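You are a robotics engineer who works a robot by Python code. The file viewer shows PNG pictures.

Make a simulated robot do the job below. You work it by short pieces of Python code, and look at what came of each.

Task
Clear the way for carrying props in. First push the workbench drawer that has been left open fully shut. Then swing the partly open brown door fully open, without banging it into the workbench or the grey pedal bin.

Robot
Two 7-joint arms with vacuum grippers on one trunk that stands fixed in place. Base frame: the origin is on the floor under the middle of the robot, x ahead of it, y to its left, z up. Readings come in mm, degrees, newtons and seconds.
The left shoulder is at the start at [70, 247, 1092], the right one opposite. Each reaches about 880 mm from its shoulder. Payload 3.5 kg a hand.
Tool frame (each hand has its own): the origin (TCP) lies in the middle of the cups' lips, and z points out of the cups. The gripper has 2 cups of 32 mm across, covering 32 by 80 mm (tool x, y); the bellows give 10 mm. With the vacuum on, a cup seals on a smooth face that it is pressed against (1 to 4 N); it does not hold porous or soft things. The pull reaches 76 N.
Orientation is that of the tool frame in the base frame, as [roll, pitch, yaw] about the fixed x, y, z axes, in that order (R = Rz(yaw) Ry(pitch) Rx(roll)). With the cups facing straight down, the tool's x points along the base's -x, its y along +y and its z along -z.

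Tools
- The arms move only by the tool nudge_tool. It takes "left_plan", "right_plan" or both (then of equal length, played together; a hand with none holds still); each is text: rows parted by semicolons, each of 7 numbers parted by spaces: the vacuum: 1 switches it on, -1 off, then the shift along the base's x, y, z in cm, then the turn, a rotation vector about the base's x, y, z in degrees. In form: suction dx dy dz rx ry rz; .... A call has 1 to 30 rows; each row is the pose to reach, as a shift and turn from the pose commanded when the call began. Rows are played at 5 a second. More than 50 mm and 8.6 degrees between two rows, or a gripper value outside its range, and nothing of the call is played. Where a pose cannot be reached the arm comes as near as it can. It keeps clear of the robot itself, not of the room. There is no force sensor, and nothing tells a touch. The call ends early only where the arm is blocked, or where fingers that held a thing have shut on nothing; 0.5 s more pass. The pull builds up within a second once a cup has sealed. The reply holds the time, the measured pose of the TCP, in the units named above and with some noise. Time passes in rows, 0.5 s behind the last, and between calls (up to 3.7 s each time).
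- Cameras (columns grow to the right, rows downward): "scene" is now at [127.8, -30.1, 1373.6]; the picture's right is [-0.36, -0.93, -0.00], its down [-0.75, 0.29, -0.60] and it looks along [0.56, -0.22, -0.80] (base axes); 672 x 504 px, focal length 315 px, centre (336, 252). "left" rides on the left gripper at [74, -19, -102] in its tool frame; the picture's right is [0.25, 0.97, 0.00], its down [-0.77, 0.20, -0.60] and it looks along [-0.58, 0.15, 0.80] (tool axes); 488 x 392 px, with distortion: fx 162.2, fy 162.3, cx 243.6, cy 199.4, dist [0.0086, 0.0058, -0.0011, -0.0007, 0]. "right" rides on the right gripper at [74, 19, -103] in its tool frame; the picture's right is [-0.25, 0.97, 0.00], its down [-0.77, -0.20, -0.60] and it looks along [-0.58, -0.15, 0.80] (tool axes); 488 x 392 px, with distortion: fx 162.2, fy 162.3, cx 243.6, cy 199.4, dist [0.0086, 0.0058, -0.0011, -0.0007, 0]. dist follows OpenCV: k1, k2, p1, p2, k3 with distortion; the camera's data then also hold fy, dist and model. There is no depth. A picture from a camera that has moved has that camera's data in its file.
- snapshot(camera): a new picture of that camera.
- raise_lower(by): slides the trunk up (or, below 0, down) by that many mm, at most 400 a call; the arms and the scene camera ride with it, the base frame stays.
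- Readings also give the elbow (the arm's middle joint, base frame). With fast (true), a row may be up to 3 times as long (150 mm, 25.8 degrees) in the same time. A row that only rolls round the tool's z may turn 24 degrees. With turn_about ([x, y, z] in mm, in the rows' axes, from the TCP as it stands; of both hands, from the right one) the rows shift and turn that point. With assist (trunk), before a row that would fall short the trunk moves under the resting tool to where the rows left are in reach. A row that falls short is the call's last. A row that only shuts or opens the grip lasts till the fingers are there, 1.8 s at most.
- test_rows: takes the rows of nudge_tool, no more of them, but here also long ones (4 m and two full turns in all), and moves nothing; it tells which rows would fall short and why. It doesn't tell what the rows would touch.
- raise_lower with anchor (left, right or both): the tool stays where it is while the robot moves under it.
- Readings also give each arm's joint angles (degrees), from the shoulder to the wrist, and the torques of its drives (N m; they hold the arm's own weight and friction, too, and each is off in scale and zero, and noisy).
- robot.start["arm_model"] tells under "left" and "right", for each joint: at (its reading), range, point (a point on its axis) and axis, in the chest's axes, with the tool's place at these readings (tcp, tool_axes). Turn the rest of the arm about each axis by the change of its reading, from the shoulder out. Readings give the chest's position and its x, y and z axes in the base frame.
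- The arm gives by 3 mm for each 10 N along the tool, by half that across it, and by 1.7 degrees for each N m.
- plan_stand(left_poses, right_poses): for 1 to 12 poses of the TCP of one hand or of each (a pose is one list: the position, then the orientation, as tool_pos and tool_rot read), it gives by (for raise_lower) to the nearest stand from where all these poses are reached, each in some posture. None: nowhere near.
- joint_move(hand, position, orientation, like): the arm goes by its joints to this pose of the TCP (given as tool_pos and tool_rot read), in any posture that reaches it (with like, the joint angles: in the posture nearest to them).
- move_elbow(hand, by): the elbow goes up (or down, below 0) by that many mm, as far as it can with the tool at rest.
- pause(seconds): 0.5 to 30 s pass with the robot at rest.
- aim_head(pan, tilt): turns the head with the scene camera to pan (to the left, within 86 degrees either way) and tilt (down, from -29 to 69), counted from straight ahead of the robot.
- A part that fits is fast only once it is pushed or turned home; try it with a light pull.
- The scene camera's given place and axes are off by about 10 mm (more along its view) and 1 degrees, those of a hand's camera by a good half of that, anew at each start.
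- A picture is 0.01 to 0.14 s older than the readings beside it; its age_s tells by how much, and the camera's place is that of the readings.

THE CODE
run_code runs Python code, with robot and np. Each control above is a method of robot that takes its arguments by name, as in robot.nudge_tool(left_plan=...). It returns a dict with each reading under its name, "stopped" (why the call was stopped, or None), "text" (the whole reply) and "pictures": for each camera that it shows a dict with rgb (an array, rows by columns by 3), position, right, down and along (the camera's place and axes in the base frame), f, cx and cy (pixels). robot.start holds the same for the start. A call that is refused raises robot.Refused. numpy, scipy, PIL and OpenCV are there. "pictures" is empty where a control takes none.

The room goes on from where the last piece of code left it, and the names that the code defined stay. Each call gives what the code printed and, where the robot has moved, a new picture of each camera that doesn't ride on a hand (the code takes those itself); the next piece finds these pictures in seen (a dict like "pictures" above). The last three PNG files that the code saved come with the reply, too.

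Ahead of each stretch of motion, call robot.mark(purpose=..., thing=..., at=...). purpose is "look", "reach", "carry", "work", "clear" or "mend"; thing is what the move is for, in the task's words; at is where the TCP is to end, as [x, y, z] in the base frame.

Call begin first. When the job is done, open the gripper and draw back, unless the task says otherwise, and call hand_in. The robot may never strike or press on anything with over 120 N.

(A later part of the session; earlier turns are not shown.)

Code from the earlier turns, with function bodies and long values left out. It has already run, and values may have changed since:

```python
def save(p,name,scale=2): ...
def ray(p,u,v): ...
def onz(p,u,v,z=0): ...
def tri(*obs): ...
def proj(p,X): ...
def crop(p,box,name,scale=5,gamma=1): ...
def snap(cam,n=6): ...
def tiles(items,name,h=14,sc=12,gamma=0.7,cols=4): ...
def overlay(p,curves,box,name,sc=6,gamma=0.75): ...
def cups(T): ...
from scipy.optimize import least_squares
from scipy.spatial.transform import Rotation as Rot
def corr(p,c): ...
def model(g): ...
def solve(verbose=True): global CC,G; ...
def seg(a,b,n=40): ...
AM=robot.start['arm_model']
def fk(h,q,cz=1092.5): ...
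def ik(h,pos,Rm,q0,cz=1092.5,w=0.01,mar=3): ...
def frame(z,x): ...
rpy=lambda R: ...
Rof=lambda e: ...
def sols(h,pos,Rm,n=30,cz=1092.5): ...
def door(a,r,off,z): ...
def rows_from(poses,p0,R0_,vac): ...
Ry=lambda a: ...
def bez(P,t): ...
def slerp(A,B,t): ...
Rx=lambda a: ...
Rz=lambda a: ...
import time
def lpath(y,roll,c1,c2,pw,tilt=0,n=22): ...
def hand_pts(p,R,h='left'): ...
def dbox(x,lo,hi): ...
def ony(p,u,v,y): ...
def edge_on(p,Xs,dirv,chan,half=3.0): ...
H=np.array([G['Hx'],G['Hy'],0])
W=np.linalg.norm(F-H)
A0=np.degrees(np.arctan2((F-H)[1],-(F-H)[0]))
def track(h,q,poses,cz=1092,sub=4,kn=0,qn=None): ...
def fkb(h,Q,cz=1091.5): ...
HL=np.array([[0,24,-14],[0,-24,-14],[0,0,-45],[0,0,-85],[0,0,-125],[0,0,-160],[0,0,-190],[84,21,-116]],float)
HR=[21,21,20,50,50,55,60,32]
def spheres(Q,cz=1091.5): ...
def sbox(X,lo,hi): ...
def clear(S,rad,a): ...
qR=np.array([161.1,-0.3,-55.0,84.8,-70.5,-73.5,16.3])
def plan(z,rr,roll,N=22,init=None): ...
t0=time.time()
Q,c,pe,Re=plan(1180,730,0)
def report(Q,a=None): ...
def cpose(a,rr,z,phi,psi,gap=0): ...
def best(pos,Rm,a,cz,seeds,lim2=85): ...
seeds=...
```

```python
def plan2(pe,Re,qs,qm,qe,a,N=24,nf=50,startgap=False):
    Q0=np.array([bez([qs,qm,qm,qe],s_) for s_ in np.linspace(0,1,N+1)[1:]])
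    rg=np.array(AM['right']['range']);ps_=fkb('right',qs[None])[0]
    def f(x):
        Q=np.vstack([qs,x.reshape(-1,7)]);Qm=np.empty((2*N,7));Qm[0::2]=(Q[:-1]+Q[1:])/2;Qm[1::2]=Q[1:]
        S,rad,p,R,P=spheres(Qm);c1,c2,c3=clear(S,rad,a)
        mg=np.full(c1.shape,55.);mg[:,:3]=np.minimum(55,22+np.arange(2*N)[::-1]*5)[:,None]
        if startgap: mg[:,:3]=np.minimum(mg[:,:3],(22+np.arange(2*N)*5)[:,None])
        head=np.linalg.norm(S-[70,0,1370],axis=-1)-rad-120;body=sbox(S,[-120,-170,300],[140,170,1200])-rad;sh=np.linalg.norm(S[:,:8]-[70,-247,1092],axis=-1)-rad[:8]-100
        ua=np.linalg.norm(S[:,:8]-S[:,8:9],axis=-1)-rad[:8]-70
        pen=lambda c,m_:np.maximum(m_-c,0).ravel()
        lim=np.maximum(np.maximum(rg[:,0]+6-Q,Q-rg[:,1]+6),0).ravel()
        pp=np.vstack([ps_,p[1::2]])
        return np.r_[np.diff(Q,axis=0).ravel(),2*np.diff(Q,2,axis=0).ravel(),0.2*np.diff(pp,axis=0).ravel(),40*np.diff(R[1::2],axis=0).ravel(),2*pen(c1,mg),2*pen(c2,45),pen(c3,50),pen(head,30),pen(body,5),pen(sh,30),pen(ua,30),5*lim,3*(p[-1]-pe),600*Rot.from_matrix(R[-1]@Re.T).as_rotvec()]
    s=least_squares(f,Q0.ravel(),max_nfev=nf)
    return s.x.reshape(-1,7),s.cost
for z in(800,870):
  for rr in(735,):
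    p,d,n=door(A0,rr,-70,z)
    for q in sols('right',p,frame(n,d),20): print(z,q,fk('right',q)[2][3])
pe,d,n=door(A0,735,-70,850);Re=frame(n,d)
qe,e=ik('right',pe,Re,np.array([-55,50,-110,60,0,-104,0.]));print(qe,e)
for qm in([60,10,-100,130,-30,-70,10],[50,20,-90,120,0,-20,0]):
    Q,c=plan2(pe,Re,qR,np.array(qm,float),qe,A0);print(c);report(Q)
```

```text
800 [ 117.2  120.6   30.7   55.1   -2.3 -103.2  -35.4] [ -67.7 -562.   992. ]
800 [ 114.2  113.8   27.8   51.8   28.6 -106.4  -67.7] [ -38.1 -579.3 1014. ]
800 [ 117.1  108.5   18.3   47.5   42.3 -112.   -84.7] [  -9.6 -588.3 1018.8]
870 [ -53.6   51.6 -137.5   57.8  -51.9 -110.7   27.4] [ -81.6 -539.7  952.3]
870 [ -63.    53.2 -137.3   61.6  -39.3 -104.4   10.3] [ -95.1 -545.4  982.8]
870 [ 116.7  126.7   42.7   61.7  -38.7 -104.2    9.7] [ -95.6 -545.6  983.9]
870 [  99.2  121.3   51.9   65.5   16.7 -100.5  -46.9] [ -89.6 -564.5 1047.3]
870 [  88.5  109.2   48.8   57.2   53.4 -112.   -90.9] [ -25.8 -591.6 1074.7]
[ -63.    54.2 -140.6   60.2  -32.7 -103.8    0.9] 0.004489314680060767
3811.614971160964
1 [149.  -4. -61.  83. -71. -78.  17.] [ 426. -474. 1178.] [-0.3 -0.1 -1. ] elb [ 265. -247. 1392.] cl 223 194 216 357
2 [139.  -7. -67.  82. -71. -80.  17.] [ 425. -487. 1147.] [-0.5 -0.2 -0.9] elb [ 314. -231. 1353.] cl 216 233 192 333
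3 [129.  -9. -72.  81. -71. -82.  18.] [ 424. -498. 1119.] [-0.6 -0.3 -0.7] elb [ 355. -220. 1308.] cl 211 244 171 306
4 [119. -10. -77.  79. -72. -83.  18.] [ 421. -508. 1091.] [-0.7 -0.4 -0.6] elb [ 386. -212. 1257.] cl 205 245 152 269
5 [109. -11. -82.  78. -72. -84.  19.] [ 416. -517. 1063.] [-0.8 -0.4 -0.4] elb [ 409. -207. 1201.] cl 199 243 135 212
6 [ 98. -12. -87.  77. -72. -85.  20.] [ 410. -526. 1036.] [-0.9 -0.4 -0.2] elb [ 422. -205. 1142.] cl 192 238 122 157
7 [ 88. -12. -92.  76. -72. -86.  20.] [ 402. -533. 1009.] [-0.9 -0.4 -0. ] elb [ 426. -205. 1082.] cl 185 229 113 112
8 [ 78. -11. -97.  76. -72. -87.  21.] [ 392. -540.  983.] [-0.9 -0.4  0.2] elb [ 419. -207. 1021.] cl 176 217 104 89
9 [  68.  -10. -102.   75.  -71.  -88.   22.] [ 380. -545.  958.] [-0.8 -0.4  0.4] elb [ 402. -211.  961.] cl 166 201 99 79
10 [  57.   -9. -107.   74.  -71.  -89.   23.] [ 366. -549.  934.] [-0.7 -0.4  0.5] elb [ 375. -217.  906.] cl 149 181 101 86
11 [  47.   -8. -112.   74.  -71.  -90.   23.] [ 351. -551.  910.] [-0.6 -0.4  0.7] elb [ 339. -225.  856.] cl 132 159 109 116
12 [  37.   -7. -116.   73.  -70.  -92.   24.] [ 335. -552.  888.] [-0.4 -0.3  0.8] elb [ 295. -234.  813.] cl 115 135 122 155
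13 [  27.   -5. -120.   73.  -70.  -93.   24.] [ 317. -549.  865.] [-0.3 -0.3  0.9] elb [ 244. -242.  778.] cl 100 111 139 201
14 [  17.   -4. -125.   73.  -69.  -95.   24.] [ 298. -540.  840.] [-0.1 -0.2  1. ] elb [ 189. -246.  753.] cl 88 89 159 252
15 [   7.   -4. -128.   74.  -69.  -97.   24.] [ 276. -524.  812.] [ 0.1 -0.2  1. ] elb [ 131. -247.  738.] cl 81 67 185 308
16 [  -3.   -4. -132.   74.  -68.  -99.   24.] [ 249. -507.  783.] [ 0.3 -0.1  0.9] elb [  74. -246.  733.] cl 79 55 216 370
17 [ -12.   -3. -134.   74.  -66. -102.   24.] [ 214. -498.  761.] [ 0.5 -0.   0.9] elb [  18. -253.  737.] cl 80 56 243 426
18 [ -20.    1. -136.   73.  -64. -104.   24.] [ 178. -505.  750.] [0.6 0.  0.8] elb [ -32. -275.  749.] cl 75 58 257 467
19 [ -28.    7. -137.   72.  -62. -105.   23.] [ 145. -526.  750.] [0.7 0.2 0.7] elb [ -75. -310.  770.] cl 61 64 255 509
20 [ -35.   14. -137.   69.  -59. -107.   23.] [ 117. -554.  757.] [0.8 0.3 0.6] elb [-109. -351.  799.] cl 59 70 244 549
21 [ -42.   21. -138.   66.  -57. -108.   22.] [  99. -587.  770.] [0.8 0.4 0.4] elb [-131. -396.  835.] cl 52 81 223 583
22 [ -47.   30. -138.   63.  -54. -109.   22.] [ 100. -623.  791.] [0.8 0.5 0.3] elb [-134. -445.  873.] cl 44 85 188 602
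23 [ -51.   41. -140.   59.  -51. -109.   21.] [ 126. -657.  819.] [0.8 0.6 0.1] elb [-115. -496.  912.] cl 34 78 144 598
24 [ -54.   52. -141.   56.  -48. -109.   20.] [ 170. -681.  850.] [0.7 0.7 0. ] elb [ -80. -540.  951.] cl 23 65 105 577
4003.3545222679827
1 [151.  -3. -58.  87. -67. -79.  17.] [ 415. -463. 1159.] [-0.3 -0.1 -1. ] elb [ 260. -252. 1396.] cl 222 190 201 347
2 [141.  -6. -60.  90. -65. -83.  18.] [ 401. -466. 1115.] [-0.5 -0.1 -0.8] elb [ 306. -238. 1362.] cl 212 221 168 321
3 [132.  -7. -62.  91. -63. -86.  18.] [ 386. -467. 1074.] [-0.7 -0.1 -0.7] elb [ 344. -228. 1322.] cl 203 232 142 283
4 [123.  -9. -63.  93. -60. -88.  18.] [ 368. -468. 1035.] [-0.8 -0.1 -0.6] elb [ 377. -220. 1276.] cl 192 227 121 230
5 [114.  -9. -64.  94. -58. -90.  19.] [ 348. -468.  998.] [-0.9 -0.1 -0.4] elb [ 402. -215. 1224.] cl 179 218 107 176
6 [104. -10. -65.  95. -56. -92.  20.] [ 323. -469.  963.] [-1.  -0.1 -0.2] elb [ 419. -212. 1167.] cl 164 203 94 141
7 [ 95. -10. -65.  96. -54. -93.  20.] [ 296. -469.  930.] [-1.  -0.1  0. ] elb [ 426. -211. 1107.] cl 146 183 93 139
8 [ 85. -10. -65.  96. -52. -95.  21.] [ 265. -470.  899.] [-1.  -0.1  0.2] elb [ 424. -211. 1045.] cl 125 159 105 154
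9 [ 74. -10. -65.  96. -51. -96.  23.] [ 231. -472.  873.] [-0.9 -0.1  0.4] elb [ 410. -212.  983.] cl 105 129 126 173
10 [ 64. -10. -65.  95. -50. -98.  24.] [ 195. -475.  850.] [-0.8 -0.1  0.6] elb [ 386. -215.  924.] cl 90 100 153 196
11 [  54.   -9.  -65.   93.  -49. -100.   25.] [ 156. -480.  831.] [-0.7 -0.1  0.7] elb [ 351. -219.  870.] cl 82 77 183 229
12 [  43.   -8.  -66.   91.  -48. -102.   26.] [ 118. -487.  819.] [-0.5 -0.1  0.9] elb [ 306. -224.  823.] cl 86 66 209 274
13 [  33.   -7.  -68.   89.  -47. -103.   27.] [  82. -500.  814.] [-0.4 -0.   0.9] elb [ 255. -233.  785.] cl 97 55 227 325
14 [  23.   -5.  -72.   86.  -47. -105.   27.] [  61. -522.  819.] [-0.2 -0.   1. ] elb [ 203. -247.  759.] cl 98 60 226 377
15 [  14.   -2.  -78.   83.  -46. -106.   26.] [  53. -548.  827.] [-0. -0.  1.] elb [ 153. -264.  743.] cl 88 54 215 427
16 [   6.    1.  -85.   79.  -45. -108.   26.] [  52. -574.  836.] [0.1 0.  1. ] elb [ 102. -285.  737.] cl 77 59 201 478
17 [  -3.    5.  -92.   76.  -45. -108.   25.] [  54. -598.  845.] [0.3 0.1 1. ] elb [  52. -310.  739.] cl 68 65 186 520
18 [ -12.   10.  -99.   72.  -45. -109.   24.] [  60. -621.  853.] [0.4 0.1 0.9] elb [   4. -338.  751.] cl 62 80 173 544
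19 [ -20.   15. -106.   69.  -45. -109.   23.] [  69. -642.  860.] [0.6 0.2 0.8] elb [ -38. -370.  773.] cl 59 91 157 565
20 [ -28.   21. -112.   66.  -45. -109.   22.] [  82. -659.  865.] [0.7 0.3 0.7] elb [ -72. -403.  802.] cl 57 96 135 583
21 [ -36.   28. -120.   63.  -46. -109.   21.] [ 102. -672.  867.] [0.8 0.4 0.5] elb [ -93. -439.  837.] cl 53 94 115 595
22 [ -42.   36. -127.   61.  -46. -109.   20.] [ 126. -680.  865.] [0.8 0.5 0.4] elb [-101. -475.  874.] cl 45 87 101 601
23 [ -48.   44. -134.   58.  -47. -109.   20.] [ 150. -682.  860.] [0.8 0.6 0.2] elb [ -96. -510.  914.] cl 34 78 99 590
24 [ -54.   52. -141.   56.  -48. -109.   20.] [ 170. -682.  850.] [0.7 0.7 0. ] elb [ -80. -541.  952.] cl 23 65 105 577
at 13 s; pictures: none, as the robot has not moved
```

```python
rgR=np.array(AM['right']['range'])
def marg(Q): Q=np.atleast_2d(Q)[:,:6];return np.minimum(Q-rgR[:6,0],rgR[:6,1]-Q).min(1)
def ikm(pos,Rm,q0,cz):
    def f(q):
        p,R,P=fkb('right',q[None],cz);m_=np.minimum(q-rgR[:,0],rgR[:,1]-q)
        return np.r_[p[0]-pos,200*Rot.from_matrix(R[0]@Rm.T).as_rotvec(),0.2*np.exp(-m_/10)]
    s=least_squares(f,q0,max_nfev=200);return s.x,np.linalg.norm(s.fun[:6])
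for dz in(40,-40,-120,-200,-260):
  for rr in(745,700):
    cz=1130-dz;p,d,n=door(A0,rr,-55,1130)
    q,e=ikm(p,frame(n,d),np.array([-55,50,-110,60,-50,-104,40.]),cz)
    aa=np.r_[A0,np.arange(47,105,3)];poses=[]
    for a in aa:p,d,n=door(a,rr,-32,1130);poses.append((p,frame(n,d)))
    Qp=track('right',q,poses,cz);pp,RR,_=fkb('right',Qp,cz);err=np.linalg.norm(pp-np.array([p for p,_ in poses]),axis=1)
    print(dz,rr,q.round(),round(e,1),'marg',marg(q),'push marg',marg(Qp).round().astype(int),'err',err.max().round(1));print('     ',Qp[8].round(),Qp[15].round(),Qp[-1].round())
```

```text
40 745 [ -60.   57.  -95.   74.  -72. -111.   88.] 0.0 marg [4.1] push marg [1 1 1 1 1 1 1 1 1 1 1 1 1 1 1 1 1 1 1 1 1] err 493.5
      [ -65.   91. -118.   65.  -83.  -90.   89.] [ -65.   91. -118.   65.  -83.  -86.   89.] [ -65.   91. -118.   65.  -83.  -83.   89.]
40 700 [ -60.   63.  -97.   64.  -65. -111.   78.] 0.0 marg [4.] push marg [2 2 2 2 2 2 2 2 2 2 2 2 2 2 2 2 2 2 2 2 2] err 482.9
      [ -64.   86. -127.   64.  -79.  -78.   75.] [ -64.   86. -130.   64.  -79.  -73.   75.] [ -64.   86. -130.   64.  -79.  -73.   75.]
-40 745 [ -60.   52. -108.   74.  -71. -110.   74.] 0.0 marg [5.1] push marg [1 1 1 1 1 1 1 1 1 1 1 2 2 2 1 3 5 2 1 1 1] err 191.5
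      [ -64.   77. -145.   79.  -83.  -69.   47.] [ -57.  117. -144.  105.  -21.   36.    9.] [ -65.  144. -143.   67.   -1.   31.   42.]
-40 700 [ -58.   59. -111.   65.  -64. -109.   64.] 0.0 marg [5.8] push marg [3 1 1 1 1 1 1 1 1 0 0 0 1 2 2 3 5 2 1 1 1] err 104.1
      [ -65.   88. -146.   78.  -65.  -52.   27.] [ -56.  113. -144.  101.  -20.   28.    9.] [ -65.  142. -146.   65.   -4.   28.   42.]
-120 745 [ -59.   50. -121.   71.  -68. -109.   57.] 0.0 marg [6.] push marg [3 3 3 3 1 1 1 1 1 1 1 1 1 1 1 1 1 1 1 1 1] err 397.7
      [ -63.   83. -146.   76.  -79.  -72.   46.] [ -63.  107. -146.   57.  -79.  -66.   60.] [ -63.  107. -146.   52.  -79.  -66.   64.]
-120 700 [ -57.   57. -124.   62.  -59. -108.   47.] 0.0 marg [7.3] push marg [5 2 2 2 1 1 1 1 1 1 1 1 1 1 1 1 1 1 1 1 1] err 481.6
      [ -64.   86. -146.   68.  -81.  -72.   50.] [ -64.   86. -146.   68.  -81.  -71.   50.] [ -64.   86. -146.   68.  -81.  -71.   50.]
-200 745 [ -57.   50. -135.   65.  -61. -108.   37.] 0.0 marg [7.4] push marg [5 1 1 1 1 1 1 1 1 1 1 1 1 1 1 1 1 1 1 1 1] err 473.1
      [ -65.   76. -146.   76.  -83.  -80.   48.] [ -65.   96. -146.   65.  -83.  -73.   48.] [ -65.   96. -146.   65.  -83.  -73.   48.]
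-200 700 [ -55.   57. -138.   57.  -47. -106.   23.] 0.0 marg [9.2] push marg [ 7  2  2  2  2  1  5 10  5  2  2  1  1  1  1  1  1  1  1  1  1] err 43.2
      [ -50.   56. -142.  111.    3.  -24.  -28.] [  24.    8. -146.   90.   39.   24.  -80.] [  57.    7. -146.   34.   10.    3. -114.]
-260 745 [ -53.   51. -146.   58.  -53. -108.   22.] 0.0 marg [1.3] push marg [1 1 1 1 1 1 1 1 1 1 1 1 1 1 1 1 1 1 1 1 1] err 211.7
      [   5.   19. -146.   51.  -81. -114.   48.] [  39.   -1. -146.   23.  -81. -114.   -0.] [  67.  -20. -146.   23.  -81.  -39.  -91.]
-260 700 [ -61.   61. -145.   56.  -10. -101.  -23.] 0.0 marg [2.] push marg [ 2  1  1  3  7 10  7  2  1  1  1  2  1  1  1  1  1  1  1  1  1] err 5.4
      [ -34.   44. -146.  104.   24.  -27.  -44.] [  21.    8. -146.   83.   37.   16.  -86.] [  62.   12. -146.   12.   12.  -13. -117.]
at 13 s; pictures: none, as the robot has not moved
```

```python
def arc(a0,a1,rr,off,z,R_at0,step=3):
    aa=np.linspace(a0,a1,max(2,int(round(abs(a1-a0)/step))+1));return aa,[(door(a,rr,off,z)[0],Rz(-(a-a0))@R_at0) for a in aa]
def simarc(q,aa,poses,cz=1091.5):
    Qp=track('right',q,poses,cz,sub=2);pp,RR,_=fkb('right',Qp,cz);return Qp,np.linalg.norm(pp-np.array([p for p,_ in poses]),axis=1)
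a1=66
for z in(880,1130,1250):
  for rr in(720,620):
    for seed in([-10,50,-104,123,65,-17,0],[150,70,-50,110,-75,-15,0]):
        p,d,n=door(a1,rr,-55,z);q,e=ikm(p,frame(n,d),np.array(seed,float),1091.5)
        if marg(q)[0]<0: print(z,rr,'no',q.round());continue
        Qp,err=simarc(q,*arc(a1,104,rr,-32,z,frame(n,d)))
        print(z,rr,q.round(),marg(Qp).round().astype(int),'err',err.max().round(1),Qp[8].round(),Qp[-1].round())
print('pull')
for z in(1130,1200,1280):
  for rr in(735,680):
    for seed in([135,-5,-55,112,50,-26,0],[90,-10,-120,114,-20,-30,0]):
        p,d,n=door(A0,rr,20,z);Rm=frame(-n,[0,0,1]);q,e=ik('right',p,Rm,np.array(seed,float),1091.5)
        Qp,err=simarc(q,*arc(A0,69,rr,-5,z,Rm))
        print(z,rr,q.round(),marg(Qp).round().astype(int),'err',err.round(),Qp[-2].round())
```

```text
880 720 [ -27.   31. -123.  110.   56.  -24.  -47.] [20 15 10  5  2  3  1  1  1  1  1  1  1  1] err 0.0 [  24.    5. -146.   90.   37.   24.  -85.] [  58.    6. -146.   32.    9.    0. -116.]
880 720 [160.  77. -60. 107. -79. -17.  -5.] [9 8 5 1 1 1 1 1 1 1 1 1 1 0] err 429.1 [169. 112.  -6. 111. -10.  12. -26.] [169. 112.   6. 144.   6.  88. -16.]
880 620 [ -19.   45. -128.   86.   59.  -31.  -54.] [16 13  9  5  1  1  1  1  1  1  1  2  2  1] err 0.0 [  26.   19. -146.   77.   41.   15.  -78.] [  60.   17. -146.   22.   17.   -2. -113.]
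880 620 [155.  83. -45.  83. -76. -23.  14.] [14 13 10  5  1  1  1  1  1  1  1  1  1  1] err 353.2 [169. 116.   3. 101.  -2.   6. -26.] [169. 116.   3. 131.  -8.  72. -26.]
1130 720 [-31.  55. -99. 122.  53. -21.  -5.] [22 20 20 20 11  3  1  1  2  4  6  8  3  1] err 16.9 [ -44.  116. -145.  103.   -6.   30.   18.] [ -65.  144. -135.   59.    3.   26.   37.]
1130 720 no [175.  39. -74. 119. -89. -13.  22.]
1130 620 [ -32.   65. -105.   99.   51.  -30.  -17.] [35 32 26 19 12  5  3  1  2  3  4  6  3  1] err 2.3 [ -43.  110. -145.   91.   -7.   14.   14.] [ -65.  142. -145.   50.   -3.   17.   42.]
1130 620 no [173.  50. -67.  93. -87. -13.  38.]
1250 720 [-35.  71. -84. 115.  57. -22.   7.] [28 27 26 25 23 21 18 16 13 11  8  5  2  1] err 16.4 [ -53.  114. -108.   96.   22.   24.   17.] [ -65.  143. -112.   50.   14.   20.   20.]
1250 720 no [179.  25. -74. 112. -92. -11.  45.]
1250 620 [-36.  78. -90.  92.  59. -30.  -9.] [30 29 28 26 24 22 20 17 15 12  9  6  3  1] err 0.0 [ -51.  109. -111.   85.   19.    9.   11.] [ -65.  142. -117.   37.   12.    7.   21.]
1250 620 no [176.  39. -67.  85. -89. -12.  57.]
pull
1130 735 [ 121.  -13.  -58.  122.   43.  -29. -105.] [13  9  6  4  2  1  2  6  1] err [0. 0. 0. 0. 0. 0. 0. 0. 0.] [  82.  -17. -100.   77.   48. -101. -144.]
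1130 735 [  73.  -14. -120.  123.  -31.  -30.  -89.] [12  8  5  3  1  1  1  3  4] err [0. 0. 0. 0. 0. 0. 0. 0. 0.] [  97.  -20.  -94.   78.  -39. -100.  -58.]
1130 680 [ 113.  -10.  -66.  111.   37.  -34. -108.] [16 13 11  9  8  8 10 12  1] err [0. 0. 0. 0. 0. 0. 0. 0. 0.] [  84.  -10.  -99.   66.   37. -103. -133.]
1130 680 [  73.   -7. -121.  111.  -37.  -34.  -82.] [19 15 13 11  9  9 10 12  1] err [0. 0. 0. 0. 0. 0. 0. 0. 0.] [  98.  -11.  -91.   67.  -36. -102.  -58.]
1200 735 [ 102.  -20.  -96.  121.    6.  -33. -108.] [6 3 3 2 1 1 1 2 6] err [0. 0. 0. 0. 0. 0. 0. 0. 0.] [  95.  -21. -106.   78.  -22.  -98.  -85.]
1200 735 [  78.  -10. -128.  120.  -33.  -31.  -98.] [16 12  9  6  4  3  2  3  4] err [0. 0. 0. 0. 0. 0. 0. 0. 0.] [  97.  -20. -104.   76.  -34.  -99.  -74.]
1200 680 [ 117.  -12.  -73.  108.   35.  -36. -117.] [14 11  9  8  8  9 12 12  4] err [0. 0. 0. 0. 0. 0. 0. 0. 0.] [  87.   -7. -108.   64.   35. -103. -141.]
1200 680 [  79.   -4. -128.  108.  -39.  -35.  -90.] [20 19 16 14 12 11 11 12  4] err [0. 0. 0. 0. 0. 0. 0. 0. 0.] [ 101.  -10.  -98.   63.  -36. -103.  -67.]
1280 735 [ 109.  -19. -101.  115.   10.  -36. -120.] [7 4 2 1 1 2 4 7 6] err [0. 0. 0. 0. 0. 0. 0. 0. 0.] [  93.  -16. -116.   73.    7.  -99. -124.]
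1280 735 [  85.   -6. -137.  114.  -37.  -33. -105.] [12 10 10 10  9  7  6  7  2] err [0. 0. 0. 0. 0. 0. 0. 0. 0.] [ 101.  -16. -112.   70.  -35. -101.  -82.]
1280 680 [ 115.  -13.  -90.  103.   23.  -40. -123.] [12 10  9  8  9 11 14 12  1] err [0. 0. 0. 0. 0. 0. 0. 0. 0.] [  94.   -4. -115.   58.   24. -103. -138.]
1280 680 [  86.   -0. -136.  102.  -43.  -37.  -96.] [12 11 12 13 16 14 14  9  1] err [0. 0. 0. 0. 0. 0. 0. 0. 0.] [ 106.   -7. -105.   56.  -36. -106.  -76.]
at 13 s; pictures: none, as the robot has not moved
```

```python
def pushposes(aa,rr,z,phi0,a1,af,gap=-8):
    out=[]
    for a in aa:
        p,R=cpose(a,rr,z,phi0*np.clip((af-a)/(af-a1),0,1),90,gap);out.append((p,R@Rz(180)))
    return out
def ikfix(pos,Rm,q0,j,val,cz=1091.5):
    def f(q):
        p,R,P=fkb('right',q[None],cz);return np.r_[p[0]-pos,200*Rot.from_matrix(R[0]@Rm.T).as_rotvec(),q[j]-val]
    s=least_squares(f,q0,max_nfev=60);return s.x,np.linalg.norm(s.fun)
a1=67
for z in(1130,1220):
  for rr in(700,620,540):
    for j2 in(5,20,35):
        p,Rm=pushposes([a1],rr,z,14,a1,78,15)[0]
        q,e=ikfix(p,Rm,np.array([160,15,-70,105,-75,5,30.]),1,j2)
        aa=np.arange(a1,105,3);Qp,err=simarc(q,aa,pushposes(aa,rr,z,14,a1,78))
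        S,rad,_,_,_=spheres(Qp);c=[round(clear(S[i],rad,a)[0][8:].min()) for i,a in enumerate(aa)]
        print(z,rr,q.round(),marg(q).round(),marg(Qp).round().astype(int),'err',err.max().round(1),'cl',min(c),Qp[7].round(),Qp[-1].round())
```

```text
1130 700 [ 122.   26.  -89.  124. -145.   17.   16.] [-61.] [ 0  0  0  0  0 17 22 25 28 32 36 38 37] err 69.5 cl 46 [145.  19. -29. 101. -50.  40.  56.] [122.  14.  -7.  57.  -4.  26.  87.]
1130 700 [ 121.   27.  -89.  123. -147.   17.   15.] [-63.] [ 0  0  0  0  0 15 22 25 28 32 36 38 38] err 70.4 cl 44 [145.  19. -29. 101. -50.  40.  56.] [122.  15.  -7.  57.  -4.  26.  87.]
1130 700 [174.  35. -73. 127. -84.   3.  18.] [-4.] [ 0  2  5  8 12 18 22 25 28 31 36 39 38] err 5.7 cl 181 [145.  20. -28. 101. -49.  39.  55.] [122.  15.  -6.  57.  -3.  26.  86.]
1130 620 [ 123.   32.  -87.  100. -137.   32.   29.] [-53.] [ 0  0  0  0 15 19 23 26 30 33 37 42 46] err 65.8 cl 7 [144.  30. -30.  89. -51.  29.  54.] [121.  23.  -9.  53. -12.  23.  81.]
1130 620 [ 122.   32.  -87.   99. -138.   32.   28.] [-54.] [ 0  0  0  0  0 19 23 26 29 33 37 42 46] err 121.5 cl 7 [144.  31. -29.  90. -51.  29.  53.] [121.  23.  -8.  53. -12.  23.  80.]
1130 620 [ 145.   35.  -77.  103. -111.   18.   33.] [-27.] [ 0  5  9 12 15 19 22 26 29 33 37 42 47] err 51.1 cl 63 [144.  31. -28.  90. -50.  28.  53.] [121.  24.  -7.  53. -12.  23.  79.]
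1130 540 [ 125.   39.  -84.   76. -122.   42.   47.] [-38.] [ 0  0 10 12 15 20 26 30 33 37 41 46 40] err 63.1 cl 0 [140.  39. -29.  74. -52.  19.  57.] [117.  31. -10.  42. -20.  16.  80.]
1130 540 [ 124.   40.  -84.   74. -122.   42.   47.] [-38.] [ 0  0 11 12 16 21 26 30 33 37 41 46 40] err 63.3 cl 0 [140.  39. -28.  74. -52.  19.  57.] [117.  31.  -9.  42. -19.  16.  79.]
1130 540 [ 124.   41.  -84.   73. -122.   42.   47.] [-38.] [ 0  0  0 13 16 21 26 29 33 37 41 46 40] err 96.3 cl -1 [141.  40. -28.  74. -52.  18.  56.] [117.  31.  -8.  42. -19.  16.  78.]
1220 700 [ 151.   18.  -89.  120. -116.   12.   37.] [-32.] [ 0  0  3  6 10 15 18 21 24 27 27 28 29] err 46.4 cl 102 [149.   7. -40.  97. -50.  35.  75.] [126.   6. -26.  52.  -7.  17. 105.]
1220 700 [168.  20. -79. 121. -96.   6.  37.] [-12.] [ 0  1  3  5  9 15 18 21 24 27 27 28 29] err 20.5 cl 162 [149.   6. -41.  97. -50.  35.  75.] [126.   6. -26.  52.  -7.  17. 106.]
1220 700 [212.  35. -60. 125. -40.  -6.  29.] [-42.] [ 0  0  0  5  9 13 16 19 23 27 29 30 31] err 60.5 cl 80 [151.   9. -37.  97. -48.  34.  72.] [126.   8. -22.  52.  -7.  16. 102.]
1220 620 [ 145.   25.  -88.   98. -115.   23.   48.] [-31.] [ 0  0  6  8 12 16 19 22 25 29 33 38 39] err 48.6 cl 66 [148.  19. -40.  85. -52.  26.  71.] [125.  16. -24.  47. -14.  15.  97.]
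1220 620 [ 145.   26.  -88.   97. -116.   23.   48.] [-32.] [ 0  0  6  9 12 16 19 22 25 29 33 38 39] err 49.2 cl 64 [148.  20. -40.  85. -52.  26.  70.] [125.  16. -24.  47. -14.  15.  97.]
1220 620 [186.  35. -65. 106. -67.  -4.  41.] [-16.] [ 0  3  6  9 13 16 19 22 25 29 33 38 40] err 34.0 cl 149 [148.  20. -39.  85. -51.  26.  70.] [125.  17. -23.  47. -14.  15.  96.]
1220 540 [ 141.   34.  -87.   74. -109.   33.   63.] [-25.] [ 3  6  9 13 16 19 21 24 28 31 36 41 32] err 0.0 cl 189 [146.  32. -36.  69. -51.  15.  70.] [121.  27. -20.  34. -20.   8.  92.]
1220 540 [ 141.   35.  -87.   73. -110.   33.   63.] [-26.] [ 1  5  8 12 15 18 21 24 27 31 36 41 32] err 9.6 cl 197 [146.  33. -35.  70. -51.  15.  69.] [121.  27. -19.  34. -20.   7.  90.]
1220 540 [ 141.   36.  -87.   71. -110.   33.   63.] [-26.] [ 1  5  8 12 15 18 21 24 27 31 36 41 32] err 10.4 cl 197 [146.  33. -35.  70. -51.  15.  69.] [121.  27. -19.  34. -20.   7.  91.]
at 13 s; pictures: none, as the robot has not moved
```

```python
AX=H+np.array([3.5,2.5,0])   # hinge pin
H0=H.copy()
def door(a,r,off,z):
    a0=np.radians(A0);p=H0+r*np.array([-np.cos(a0),np.sin(a0),0])+off*np.array([np.sin(a0),np.cos(a0),0])
    ar=np.radians(a);return AX+Rz(-(a-A0))@(p-AX)+[0,0,z],np.array([-np.cos(ar),np.sin(ar),0]),np.array([np.sin(ar),np.cos(ar),0])
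pR0=np.array([428.6,-456.3,1218.2]);RR0=Rof([-180,0.05,-180])
for z1 in(1150,1200):
  for r1 in(720,680):
    p,d,n=door(A0,r1,22,z1);Rm=frame(-n,d)
    ps0=[(bez([pR0,(pR0+p+60*n)/2,p+50*n,p],s_),slerp(RR0,Rm,s_)) for s_ in np.linspace(0,1,17)[1:]]
    Q0=track('right',qR,ps0,1091.5)
    aa,ps1=arc(A0,68,r1,-5,z1,Rm,2);Q1,err=simarc(Q0[-1],aa,ps1)
    print(z1,r1,'turn',np.degrees(np.linalg.norm(Rot.from_matrix(Rm@RR0.T).as_rotvec())),Q0[-1].round(),marg(Q0).round().astype(int),marg(Q1).round().astype(int),err.max().round(1),Q1[-1].round())
    print(robot.test_rows(right_plan=rows_from(ps0+ps1,pR0,RR0,-1))['text'])
report(Q0);report(Q1,aa)
```

```text
1150 720 turn 98.43178265205881 [  78.  -14. -117.  119.  -25.  -33.   -2.] [13 12  8  4  2  1  1  1  1  1  2  3  4  5  7  9] [13 10  8  6  4  3  2  2  1  2  2  4  6] 0.0 [  97.  -17.  -93.   70.  -24. -106.   17.]
right hand would fall short: row 5 (row 5: the arm would meet the robot's body; short by 19.0 mm and 6.0 degrees; another posture of the arm reaches the last pose; with assist the robot looks for a place from which the rows are in reach)
1150 680 turn 98.43178265205881 [  87.  -13. -105.  111.  -13.  -37.   -3.] [13 13  9  7  4  3  2  1  1  2  2  3  5  6  8 10] [13 11  9  8  7  6  6  6  6  7  8 10  8] 0.0 [  94.  -11.  -95.   62.  -11. -107.    4.]
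right hand would fall short: row 29 (row 29: the arm would meet the robot's body; short by 22.0 mm and 2.0 degrees; the last pose is in reach with the trunk moved by 50.0 mm; with assist the robot looks for a place from which the rows are in reach)
1200 720 turn 98.43178265205881 [  84.  -13. -119.  117.  -22.  -34.   -9.] [12 13  9  5  3  1  1  1  1  1  2  3  4  6  8 10] [13 11  9  7  5  4  3  3  3  3  3  5  7] 0.0 [  97.  -16. -101.   68.  -20. -106.    5.]
right hand would fall short: row 4 (row 4: the arm would meet the robot's body; short by 7.0 mm and 2.0 degrees; another posture of the arm reaches the last pose; with assist the robot looks for a place from which the rows are in reach)
1200 680 turn 98.43178265205881 [  89.  -11. -112.  109.  -16.  -38.   -8.] [12 14 11  8  5  4  3  3  3  3  4  5  6  8 10 12] [15 13 11 10  9  8  7  7  8  8  9 11  8] 0.0 [  97.   -9. -101.   59.  -13. -107.   -1.]
right hand would fall short: row 28, 29 (row 28: the arm would meet the robot's body; short by 10.0 mm and 1.0 degrees; the last pose is in reach with the trunk moved by -50.0 mm; with assist the robot looks for a place from which the rows are in reach)
1 [158.  -5. -62.  86. -69. -72.  12.] [ 418. -471. 1216.] [-0.  -0.1 -1. ] elb [ 219. -244. 1418.] cl 217 154 239 395
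2 [154.  -9. -69.  88. -67. -69.   7.] [ 407. -486. 1215.] [-0.1 -0.2 -1. ] elb [ 238. -220. 1407.] cl 200 163 229 400
3 [149. -12. -76.  90. -65. -67.   2.] [ 397. -501. 1213.] [-0.1 -0.3 -1. ] elb [ 259. -199. 1392.] cl 183 174 220 406
4 [144. -15. -83.  93. -62. -64.  -3.] [ 386. -516. 1212.] [-0.2 -0.3 -0.9] elb [ 280. -181. 1375.] cl 166 179 211 413
5 [139. -18. -88.  95. -58. -62.  -7.] [ 375. -530. 1210.] [-0.2 -0.4 -0.9] elb [ 301. -168. 1355.] cl 150 171 203 421
6 [134. -19. -94.  98. -54. -59. -11.] [ 365. -545. 1208.] [-0.3 -0.5 -0.8] elb [ 320. -159. 1333.] cl 134 161 189 429
7 [129. -20. -98. 100. -50. -56. -14.] [ 354. -559. 1207.] [-0.3 -0.6 -0.8] elb [ 338. -153. 1311.] cl 119 150 177 437
8 [ 124.  -20. -102.  102.  -46.  -53.  -16.] [ 344. -572. 1206.] [-0.4 -0.6 -0.7] elb [ 354. -150. 1288.] cl 104 139 165 419
9 [ 119.  -20. -105.  104.  -42.  -50.  -18.] [ 334. -585. 1204.] [-0.4 -0.7 -0.6] elb [ 369. -150. 1265.] cl 90 129 155 392
10 [ 114.  -20. -107.  105.  -38.  -47.  -18.] [ 324. -598. 1203.] [-0.5 -0.7 -0.5] elb [ 382. -152. 1241.] cl 77 118 146 366
11 [ 110.  -19. -109.  107.  -34.  -45.  -18.] [ 315. -610. 1202.] [-0.5 -0.7 -0.5] elb [ 393. -157. 1218.] cl 64 108 138 340
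12 [ 105.  -18. -110.  108.  -30.  -43.  -17.] [ 306. -621. 1202.] [-0.6 -0.7 -0.4] elb [ 403. -163. 1194.] cl 52 97 133 316
13 [ 101.  -17. -111.  109.  -26.  -41.  -16.] [ 297. -631. 1201.] [-0.6 -0.7 -0.3] elb [ 411. -171. 1171.] cl 41 87 129 292
14 [  97.  -15. -111.  109.  -22.  -39.  -14.] [ 289. -640. 1200.] [-0.6 -0.7 -0.2] elb [ 418. -181. 1147.] cl 32 76 127 270
15 [  93.  -13. -112.  110.  -19.  -38.  -11.] [ 281. -648. 1200.] [-0.7 -0.7 -0.1] elb [ 423. -192. 1123.] cl 23 67 125 250
16 [  89.  -11. -112.  109.  -16.  -38.   -8.] [ 274. -656. 1200.] [-0.7 -0.7  0. ] elb [ 426. -204. 1100.] cl 15 57 122 232
1 [  90.   -8. -111.  110.  -15.  -34.   -8.] [ 255. -675. 1200.] [-0.7 -0.7  0. ] elb [ 428. -224. 1103.] cl -12 30 118 232
2 [  90.  -10. -111.  108.  -15.  -40.   -8.] [ 271. -659. 1200.] [-0.7 -0.7  0. ] elb [ 427. -212. 1100.] cl -12 30 118 232
3 [  89.  -12. -112.  106.  -16.  -46.   -7.] [ 288. -643. 1200.] [-0.8 -0.7  0. ] elb [ 426. -201. 1099.] cl -12 30 118 232
4 [  89.  -13. -112.  103.  -16.  -51.   -7.] [ 305. -628. 1200.] [-0.8 -0.6  0. ] elb [ 424. -192. 1099.] cl -12 30 118 232
5 [  89.  -14. -111.  101.  -16.  -57.   -6.] [ 323. -614. 1200.] [-0.8 -0.6  0. ] elb [ 423. -185. 1099.] cl -12 30 118 233
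6 [  90.  -15. -111.   97.  -16.  -63.   -5.] [ 341. -600. 1200.] [-0.8 -0.6  0. ] elb [ 422. -181. 1101.] cl -12 30 118 235
7 [  90.  -16. -110.   93.  -17.  -69.   -4.] [ 360. -587. 1200.] [-0.8 -0.6  0. ] elb [ 422. -178. 1105.] cl -12 30 118 238
8 [  91.  -16. -109.   89.  -17.  -75.   -3.] [ 379. -574. 1200.] [-0.9 -0.5  0. ] elb [ 421. -178. 1109.] cl -12 30 118 241
9 [  92.  -15. -108.   84.  -17.  -81.   -2.] [ 398. -562. 1200.] [-0.9 -0.5  0. ] elb [ 422. -180. 1115.] cl -12 30 118 245
10 [  93.  -15. -106.   79.  -16.  -87.   -1.] [ 418. -551. 1200.] [-0.9 -0.5  0. ] elb [ 422. -184. 1121.] cl -12 30 118 249
11 [  95.  -14. -104.   73.  -15.  -94.   -1.] [ 438. -541. 1200.] [-0.9 -0.4  0. ] elb [ 422. -192. 1128.] cl -12 30 118 248
12 [  96.  -12. -102.   67.  -14. -100.   -0.] [ 459. -531. 1200.] [-0.9 -0.4  0. ] elb [ 423. -203. 1134.] cl -12 30 118 245
13 [  97.   -9. -101.   59.  -13. -107.   -1.] [ 480. -522. 1200.] [-0.9 -0.4  0. ] elb [ 424. -218. 1140.] cl -12 30 118 241
at 13 s; pictures: scene
```

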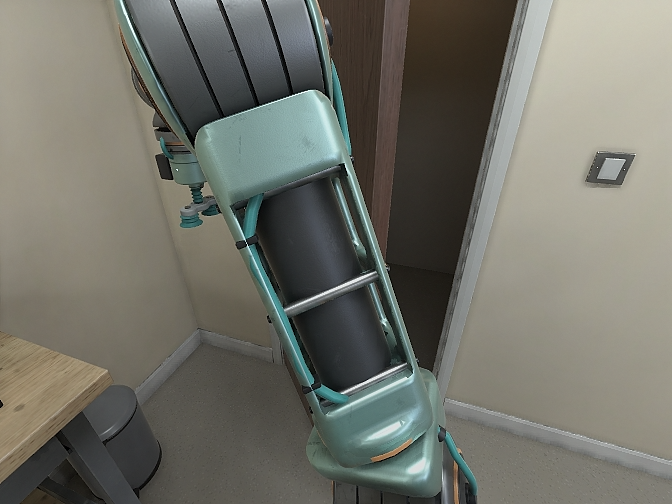

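```python
z1,r1=1190,680
for roll in(-90,-60,60,90):
    p,d,n=door(A0,r1,22,z1);Rm=frame(-n,d)@Rz(roll)
    ps0=[(bez([pR0,(pR0+p+60*n)/2+[10,-15,0],p+50*n,p],s_),slerp(RR0,Rm,s_)) for s_ in np.linspace(0,1,19)[1:]]
    Q0=track('right',qR,ps0,1091.5)
    aa,ps1=arc(A0,69,r1,-5,z1,Rm,2.4);Q1,err=simarc(Q0[-1],aa,ps1)
    print(roll,Rm[:,0],'turn',np.degrees(np.linalg.norm(Rot.from_matrix(Rm@RR0.T).as_rotvec())).round(),Q0[-1].round(),marg(Q0).round().astype(int),marg(Q1).round().astype(int),err.max().round(1),Q1[-1].round())
    print(robot.test_rows(right_plan=rows_from(ps0+ps1,pR0,RR0,-1))['text'][:150])
def jacb(Q,cz=1091.5):
    m=AM['right'];N=len(Q);R=np.tile(np.eye(3),(N,1,1));t=np.zeros((N,3));cols=[]
    for i in range(7):
        a=np.array(m['axis'][i]);a=a/np.linalg.norm(a);p=np.array(m['point'][i]);d=np.radians(Q[:,i]-m['at'][i])[:,None,None]
        A=R@a;P=R@p+t;cols.append(np.c_[np.cross(P,A)/300,A])
        K=np.array([[0,-a[2],a[1]],[a[2],0,-a[0]],[-a[1],a[0],0]]);Ri=np.eye(3)+np.sin(d)*K+(1-np.cos(d))*(K@K)
        t=t+np.einsum('nij,nj->ni',R,p-Ri@p);R=R@Ri
    return np.stack(cols,2)
def nullv(Q):
    J=jacb(Q);v=np.stack([(-1)**i*np.linalg.det(np.delete(J,i,2)) for i in range(7)],1);return v/np.linalg.norm(v,axis=1,keepdims=True)
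def plan3(pe,Re,qs,qm,qe,a,N=24,nf=60,init=None):
    Q0=np.array([bez([qs,qm,qm,qe],s_) for s_ in np.linspace(0,1,N+1)[1:]]) if init is None else init
    ps_=fkb('right',qs[None])[0]
    def f(x):
        Q=np.vstack([qs,x.reshape(-1,7)]);Qm=np.empty((2*N,7));Qm[0::2]=(Q[:-1]+Q[1:])/2;Qm[1::2]=Q[1:]
        S,rad,p,R,P=spheres(Qm);c1,c2,c3=clear(S,rad,a)
        mg=np.full(c1.shape,55.);mg[:,:3]=np.minimum(np.minimum(50,18+np.arange(2*N)[::-1]*5),22+np.arange(2*N)*5)[:,None]
        head=np.linalg.norm(S-[70,0,1370],axis=-1)-rad-120;body=sbox(S,[-120,-170,300],[140,170,1200])-rad;sh=np.linalg.norm(S[:,:8]-[70,-247,1092],axis=-1)-rad[:8]-100
        ua=np.linalg.norm(S[:,:8]-S[:,8:9],axis=-1)-rad[:8]-70
        pen=lambda c,m_:np.maximum(m_-c,0).ravel()
        lim=np.maximum(np.maximum(rgR[:,0]+7-Q,Q-rgR[:,1]+7),0)[1:].ravel()
        pp=np.vstack([ps_,p[1::2]]);dQ=np.diff(Q,axis=0)
        return np.r_[dQ.ravel(),2*np.diff(Q,2,axis=0).ravel(),10*(nullv(Qm[0::2])*dQ).sum(1),0.4*np.diff(pp,axis=0).ravel(),60*np.diff(R[1::2],axis=0).ravel(),2*pen(c1,mg),2*pen(c2,45),pen(c3,50),pen(head,75),pen(body,5),pen(sh,30),pen(ua,30),5*lim,3*(p[-1]-pe),600*Rot.from_matrix(R[-1]@Re.T).as_rotvec()]
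    s=least_squares(f,Q0.ravel(),max_nfev=nf)
    return s.x.reshape(-1,7),s.cost
```

```text
-90 [-0.  0.  1.] turn 98.0 [  70.    3. -140.  107.  -58.  -31.  -83.] [11 12 11  9  6  2  1  1  1  3  6  9 12 14 11  9  8  7] [ 8  7  7  7  9 13 15 14 14  4  3] 0.0 [  99.   -8.  -95.   55.  -20. -112.  -80.]
every row is in reach
-60 [-0.4  0.4  0.9] turn 91.0 [  76.   -4. -130.  108.  -42.  -34.  -58.] [11 13 12 12 12 12 13 13 12 12 13 13 14 15 16 17 18 17] [18 18 17 16 14 12 11 11 11  9  3] 0.0 [  99.   -8.  -96.   55.  -19. -112.  -52.]
every row is in reach
60 [-0.4  0.4 -0.9] turn 129.0 [  86.  -11. -114.  110.  -20.  -37.   55.] [12 12  8  5  2  1  1  1  1  1  1  2  3  4  6  8 10 12] [16 13 11  9  8  8  8  8  9 12  3] 0.0 [  98.   -8.  -97.   55.  -16. -112.   65.]
right hand would fall short: row 6, 28 (row 6: the arm would meet the robot's body; short by 15.0 mm and 7.0 degrees; another posture of the arm reach
90 [-0.  0. -1.] turn 149.0 [123.  -9. -63. 108.  47. -33.  60.] [12 11  7  3  1  1  1  1  1  1  1  1  2  4  6  8 11 14] [17 15 13 11 10 10 10 12 15  7  1] 0.0 [  86.   -4. -113.   54.   25. -114.   46.]
right hand would fall short: row 6 (row 6: the arm would meet the robot's body; short by 16.0 mm and 8.0 degrees; another posture of the arm reaches t
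at 13 s; pictures: scene
```

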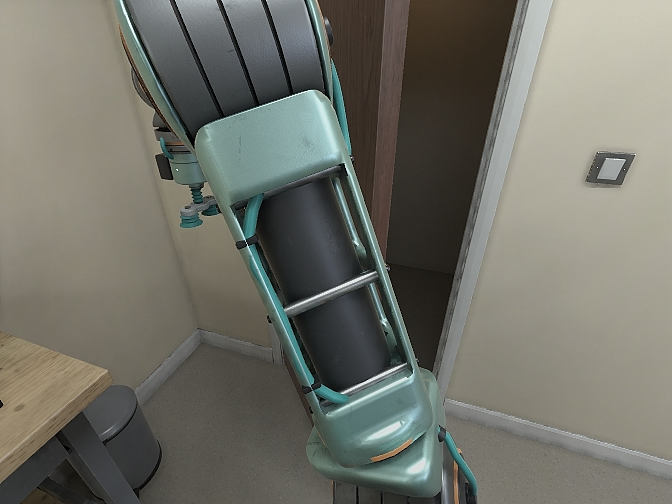

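```python
a1=66
p,d,n=door(A0,r1,22,z1);Rg=frame(-n,d)@Rz(-60)
ps0=[(bez([pR0,(pR0+p+60*n)/2+[10,-15,0],p+50*n,p],s_),slerp(RR0,Rg,s_)) for s_ in np.linspace(0,1,15)[1:]]
aa,ps1=arc(A0,a1,r1,-5,z1,Rg,2.4);back=[(door(a1,r1+8,25,z1)[0],ps1[-1][1])]
qs=track('right',qR,ps0+ps1+back,1091.5)[-1];print(qs)
r2,z2=690,1140
for phi,psi in((25,90),(25,60),(25,30),(32,60)):
    pe,Re=cpose(a1,r2,z2,phi,psi,25);q,e=ikm(pe,Re,np.array([160,15,-70,115,-75,5,-100.]),1091.5);print(phi,psi,q,e,marg(q))
pe,Re=cpose(a1,r2,z2,30,45,25);qe,e=ikm(pe,Re,np.array([160,15,-70,115,-75,5,-100.]),1091.5)
t0=time.time();Q2,c=plan3(pe,Re,qs,np.array([140,0,-20,100,-40,-60,-70.]),qe,a1);print(c,time.time()-t0);report(Q2,[a1]*len(Q2))
```

```text
[ 102.6  -10.2  -92.3   58.7  -34.  -109.8  -35.1]
25 90 [ 173.6   30.7  -78.1  132.   -87.    10.8 -163. ] 0.002671279389919246 [-3.6]
25 60 [ 169.3   21.6  -80.7  127.8  -82.3    3.2 -121.8] 0.0009572634411397974 [0.7]
25 30 [168.2  20.2 -80.6 119.2 -80.9  -9.6 -84.6] 0.0006934503284966515 [1.8]
32 60 [ 166.8   15.9  -81.9  131.3  -79.7    7.7 -119.2] 0.000629428526382663 [3.2]
9444.616598036979 16.379021406173706
1 [ 109.  -14.  -83.   62.  -42. -101.  -42.] [ 499. -506. 1165.] [-0.8 -0.6 -0.2] elb [ 406. -193. 1206.] cl 31 74 109 250
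2 [115. -15. -76.  65. -46. -94. -46.] [ 506. -493. 1146.] [-0.7 -0.6 -0.4] elb [ 393. -181. 1232.] cl 39 81 98 257
3 [119. -16. -70.  69. -50. -89. -48.] [ 511. -476. 1126.] [-0.6 -0.6 -0.5] elb [ 381. -175. 1255.] cl 47 83 79 246
4 [124. -16. -64.  72. -53. -85. -50.] [ 513. -455. 1107.] [-0.5 -0.5 -0.6] elb [ 369. -173. 1275.] cl 54 77 62 235
5 [127. -16. -59.  76. -57. -81. -50.] [ 514. -429. 1088.] [-0.5 -0.5 -0.7] elb [ 358. -171. 1292.] cl 62 74 50 218
6 [130. -16. -54.  79. -60. -77. -51.] [ 510. -398. 1066.] [-0.4 -0.4 -0.8] elb [ 349. -169. 1304.] cl 71 72 44 193
7 [132. -16. -50.  84. -63. -73. -51.] [ 499. -369. 1038.] [-0.4 -0.3 -0.9] elb [ 344. -169. 1309.] cl 80 67 53 172
8 [132. -16. -46.  89. -66. -69. -52.] [ 484. -339. 1010.] [-0.4 -0.1 -0.9] elb [ 343. -169. 1311.] cl 96 61 79 161
9 [133. -16. -43.  94. -68. -64. -53.] [ 467. -306.  984.] [-0.5 -0.  -0.9] elb [ 343. -168. 1311.] cl 118 56 63 160
10 [133. -16. -40. 100. -71. -59. -54.] [ 445. -273.  962.] [-0.5  0.1 -0.9] elb [ 343. -167. 1310.] cl 145 55 59 167
11 [133. -16. -38. 106. -72. -54. -57.] [ 420. -243.  945.] [-0.5  0.2 -0.8] elb [ 342. -167. 1311.] cl 165 58 76 176
12 [134. -16. -36. 114. -74. -49. -59.] [ 391. -214.  936.] [-0.5  0.4 -0.8] elb [ 339. -164. 1313.] cl 188 57 105 196
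13 [136. -17. -36. 122. -75. -44. -63.] [ 361. -190.  938.] [-0.4  0.5 -0.8] elb [ 331. -160. 1322.] cl 211 54 120 221
14 [139. -16. -39. 131. -76. -41. -68.] [ 337. -184.  955.] [-0.3  0.6 -0.8] elb [ 315. -165. 1341.] cl 220 54 132 260
15 [145. -14. -45. 138. -77. -41. -72.] [ 327. -197.  984.] [-0.2  0.6 -0.8] elb [ 289. -182. 1368.] cl 209 53 136 292
16 [151. -10. -53. 141. -77. -42. -76.] [ 328. -228. 1018.] [-0.   0.7 -0.8] elb [ 256. -207. 1395.] cl 182 54 137 305
17 [158.  -7. -63. 142. -77. -43. -80.] [ 325. -270. 1050.] [ 0.2  0.6 -0.8] elb [ 219. -232. 1417.] cl 147 50 124 325
18 [160.  -1. -72. 139. -75. -44. -84.] [ 322. -329. 1064.] [ 0.3  0.6 -0.7] elb [ 199. -268. 1426.] cl 94 61 107 339
19 [162.   3. -79. 138. -74. -42. -88.] [ 314. -379. 1067.] [ 0.4  0.5 -0.7] elb [ 185. -296. 1427.] cl 58 62 97 354
20 [163.   6. -85. 137. -73. -38. -92.] [ 306. -420. 1066.] [ 0.5  0.4 -0.7] elb [ 175. -313. 1428.] cl 50 75 69 372
21 [163.   7. -87. 136. -72. -31. -95.] [ 313. -454. 1070.] [ 0.6  0.3 -0.7] elb [ 171. -322. 1427.] cl 48 78 49 381
22 [164.   9. -86. 134. -74. -21. -97.] [ 339. -485. 1084.] [ 0.7  0.2 -0.7] elb [ 170. -330. 1426.] cl 39 68 50 382
23 [164.  11. -84. 130. -75. -11. -98.] [ 368. -516. 1106.] [ 0.8  0.1 -0.5] elb [ 165. -346. 1423.] cl 28 59 48 376
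24 [ 167.   15.  -82.  126.  -78.   -2. -100.] [ 392. -548. 1141.] [ 0.9  0.  -0.4] elb [ 150. -370. 1419.] cl 23 55 76 385
at 13 s; pictures: none, as the robot has not moved
```

```python
def qposes(Q,cz=1091.5):
    p,R,_=fkb('right',Q,cz);return [(p[i],Rot.from_matrix(R[i]).as_matrix()) for i in range(len(Q))]
def push2(aa,phi0=30,psi=45,af=80,gap=-5): return [cpose(a,r2,z2,phi0*np.clip((af-a)/(af-a1),0,1),psi,gap) for a in aa]
ps2=qposes(Q2)
aa3=np.arange(a1,105,2.);ps3=push2(aa3)
Qall=track('right',qR,ps0+ps1+back+ps2+ps3,1091.5)
print(Qall[len(ps0+ps1+back+ps2)-1]);report(Qall[-len(ps3):],aa3)
seq=[ps0[3],ps0[8],ps0[13],ps1[0],ps1[3],ps1[6],ps1[-1]]+back+ps2[1::2]+ps3[0::3]
print(len(seq),robot.test_rows(right_plan=rows_from(seq,pR0,RR0,-1))['text'])
```

```text
[ 169.2   15.5  -80.2  126.   -74.7   -2.1 -100.4]
1 [167.  14. -76. 126. -74.   2. -98.] [ 419. -536. 1142.] [ 0.9  0.  -0.4] elb [ 155. -364. 1420.] cl -6 27 76 363
2 [165.  15. -72. 125. -74.   6. -98.] [ 441. -525. 1141.] [ 1.   0.1 -0.3] elb [ 164. -370. 1415.] cl -6 29 72 342
3 [164.  17. -67. 124. -75.  10. -98.] [ 464. -515. 1141.] [ 1.   0.1 -0.3] elb [ 174. -376. 1409.] cl -7 30 64 323
4 [162.  18. -63. 123. -75.  14. -98.] [ 488. -506. 1141.] [ 1.   0.1 -0.2] elb [ 185. -384. 1402.] cl -8 31 56 304
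5 [160.  20. -58. 121. -75.  18. -98.] [ 512. -497. 1140.] [ 1.   0.1 -0.2] elb [ 197. -392. 1394.] cl -9 32 47 287
6 [158.  21. -54. 118. -75.  21. -98.] [ 536. -489. 1140.] [ 1.   0.1 -0.1] elb [ 210. -399. 1384.] cl -10 32 39 271
7 [155.  23. -49. 115. -75.  24. -98.] [ 560. -482. 1140.] [ 1.   0.2 -0.1] elb [ 224. -407. 1373.] cl -11 31 29 256
8 [152.  25. -45. 111. -75.  27. -98.] [ 585. -476. 1140.] [1.  0.2 0. ] elb [ 238. -415. 1360.] cl -12 30 20 244
9 [150.  22. -42. 109. -71.  32. -93.] [ 608. -471. 1140.] [1.  0.1 0. ] elb [ 252. -401. 1359.] cl -12 30 20 235
10 [148.  20. -39. 106. -66.  35. -88.] [ 632. -467. 1140.] [1.  0.1 0. ] elb [ 265. -387. 1357.] cl -11 31 20 229
11 [146.  18. -36. 103. -60.  38. -82.] [ 656. -463. 1140.] [1.  0.1 0. ] elb [ 277. -374. 1355.] cl -11 31 20 225
12 [144.  16. -34. 100. -53.  40. -75.] [ 680. -460. 1140.] [1. 0. 0.] elb [ 288. -362. 1352.] cl -11 31 20 215
13 [143.  15. -31.  97. -45.  41. -69.] [ 704. -459. 1140.] [1. 0. 0.] elb [ 298. -352. 1347.] cl -11 31 20 204
14 [141.  14. -27.  93. -37.  41. -63.] [ 728. -458. 1140.] [ 1. -0.  0.] elb [ 308. -346. 1340.] cl -11 31 20 196
15 [139.  13. -24.  88. -30.  40. -58.] [ 752. -458. 1140.] [ 1.  -0.1  0. ] elb [ 319. -341. 1332.] cl -11 31 20 190
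16 [136.  13. -21.  83. -23.  38. -54.] [ 776. -458. 1140.] [ 1.  -0.1  0. ] elb [ 330. -338. 1321.] cl -11 31 20 187
17 [133.  13. -18.  77. -17.  35. -50.] [ 801. -460. 1140.] [ 1.  -0.1  0. ] elb [ 342. -336. 1307.] cl -11 31 20 185
18 [130.  13. -15.  71. -11.  32. -47.] [ 825. -462. 1140.] [ 1.  -0.2  0. ] elb [ 355. -334. 1291.] cl -11 31 21 184
19 [126.  13. -13.  63.  -7.  28. -45.] [ 849. -466. 1140.] [ 1.  -0.2  0. ] elb [ 369. -333. 1270.] cl -11 31 21 183
20 [121.  13. -11.  54.  -3.  24. -43.] [ 872. -470. 1140.] [ 1.  -0.2  0. ] elb [ 383. -331. 1244.] cl -11 31 21 183
27 every row is in reach
at 13 s; pictures: scene
```

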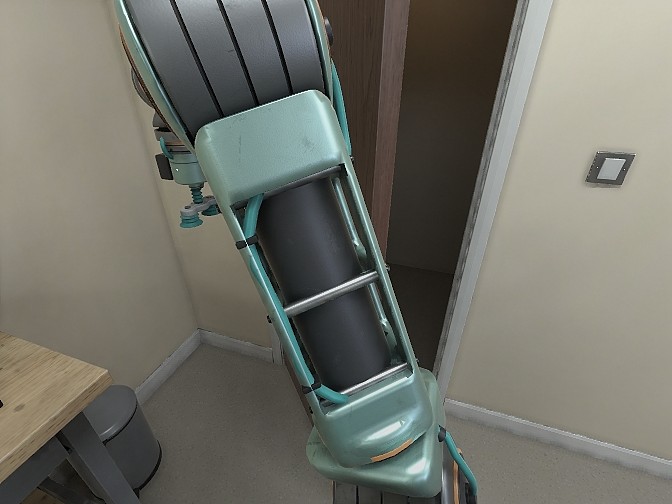

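```python
ps=ps0+[(door(A0,r1,g,z1)[0],Rg) for g in(10,1,-5)]
vac=[-1]*(len(ps)-3)+[1]*3
plan_=rows_from(ps,pR0,RR0,vac);tx=robot.test_rows(right_plan=plan_)['text'];print(tx)
def brief(r): print({k:r[k] for k in('stopped','time','right_tool_pos','right_tool_rot','right_joint angles','right_joint torques','right_elbow','chest position')})
if 'short' not in tx:
    robot.mark(purpose='reach',thing='brown door',at=ps[-1][0].round().tolist())
    r=robot.nudge_tool(right_plan=plan_);print(r['text'])
    pR,RR=ps[-1];print(pR,rpy(RR),track('right',qR,ps,1091.5)[-1])
    R1=snap('right');save(R1,'r1.png')
```

```text
every row is in reach
time: 16.3
left_tool_pos: [588.5, 171.5, 791.5]
left_tool_rot: [-90.2, -45.4, -89.9]
left_joint angles: [28.8, 32.6, 103.3, 105.4, -67.4, 30.7, -24.3]
left_joint torques: [11.51, 3.76, 4.62, 7.07, -0.85, -0.84, 0.03]
left_elbow: [229.1, 412.5, 814.2]
right_tool_pos: [257.8, -672.9, 1190.2]
right_tool_rot: [-89.7, -60.0, 135.2]
right_joint angles: [77.5, -1.7, -126.8, 109.8, -38.6, -30.7, -59.4]
right_joint torques: [23.7, 31.09, 2.07, 13.35, 2.71, 1.19, -0.32]
right_elbow: [420.7, -258.1, 1032.0]
right joints allow a turn about the tool's z of: [250.0, -120.0]
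trunk travel left (down, up): [-588.0, 252.0]
chest position: [3.5, 2.2, 1093.1]
chest axes: [[1.0, -0.0003, -0.0035], [0.0003, 1.0, -0.0019], [0.0035, 0.0019, 1.0]]
head pan, tilt: [-72.1, 29.9]
[ 255.3 -674.7 1190. ] [-90. -60. 135.] [  76.3   -0.5 -128.7  108.9  -41.5  -30.8  -58.2]
at 16 s; pictures: scene, r1.png
```

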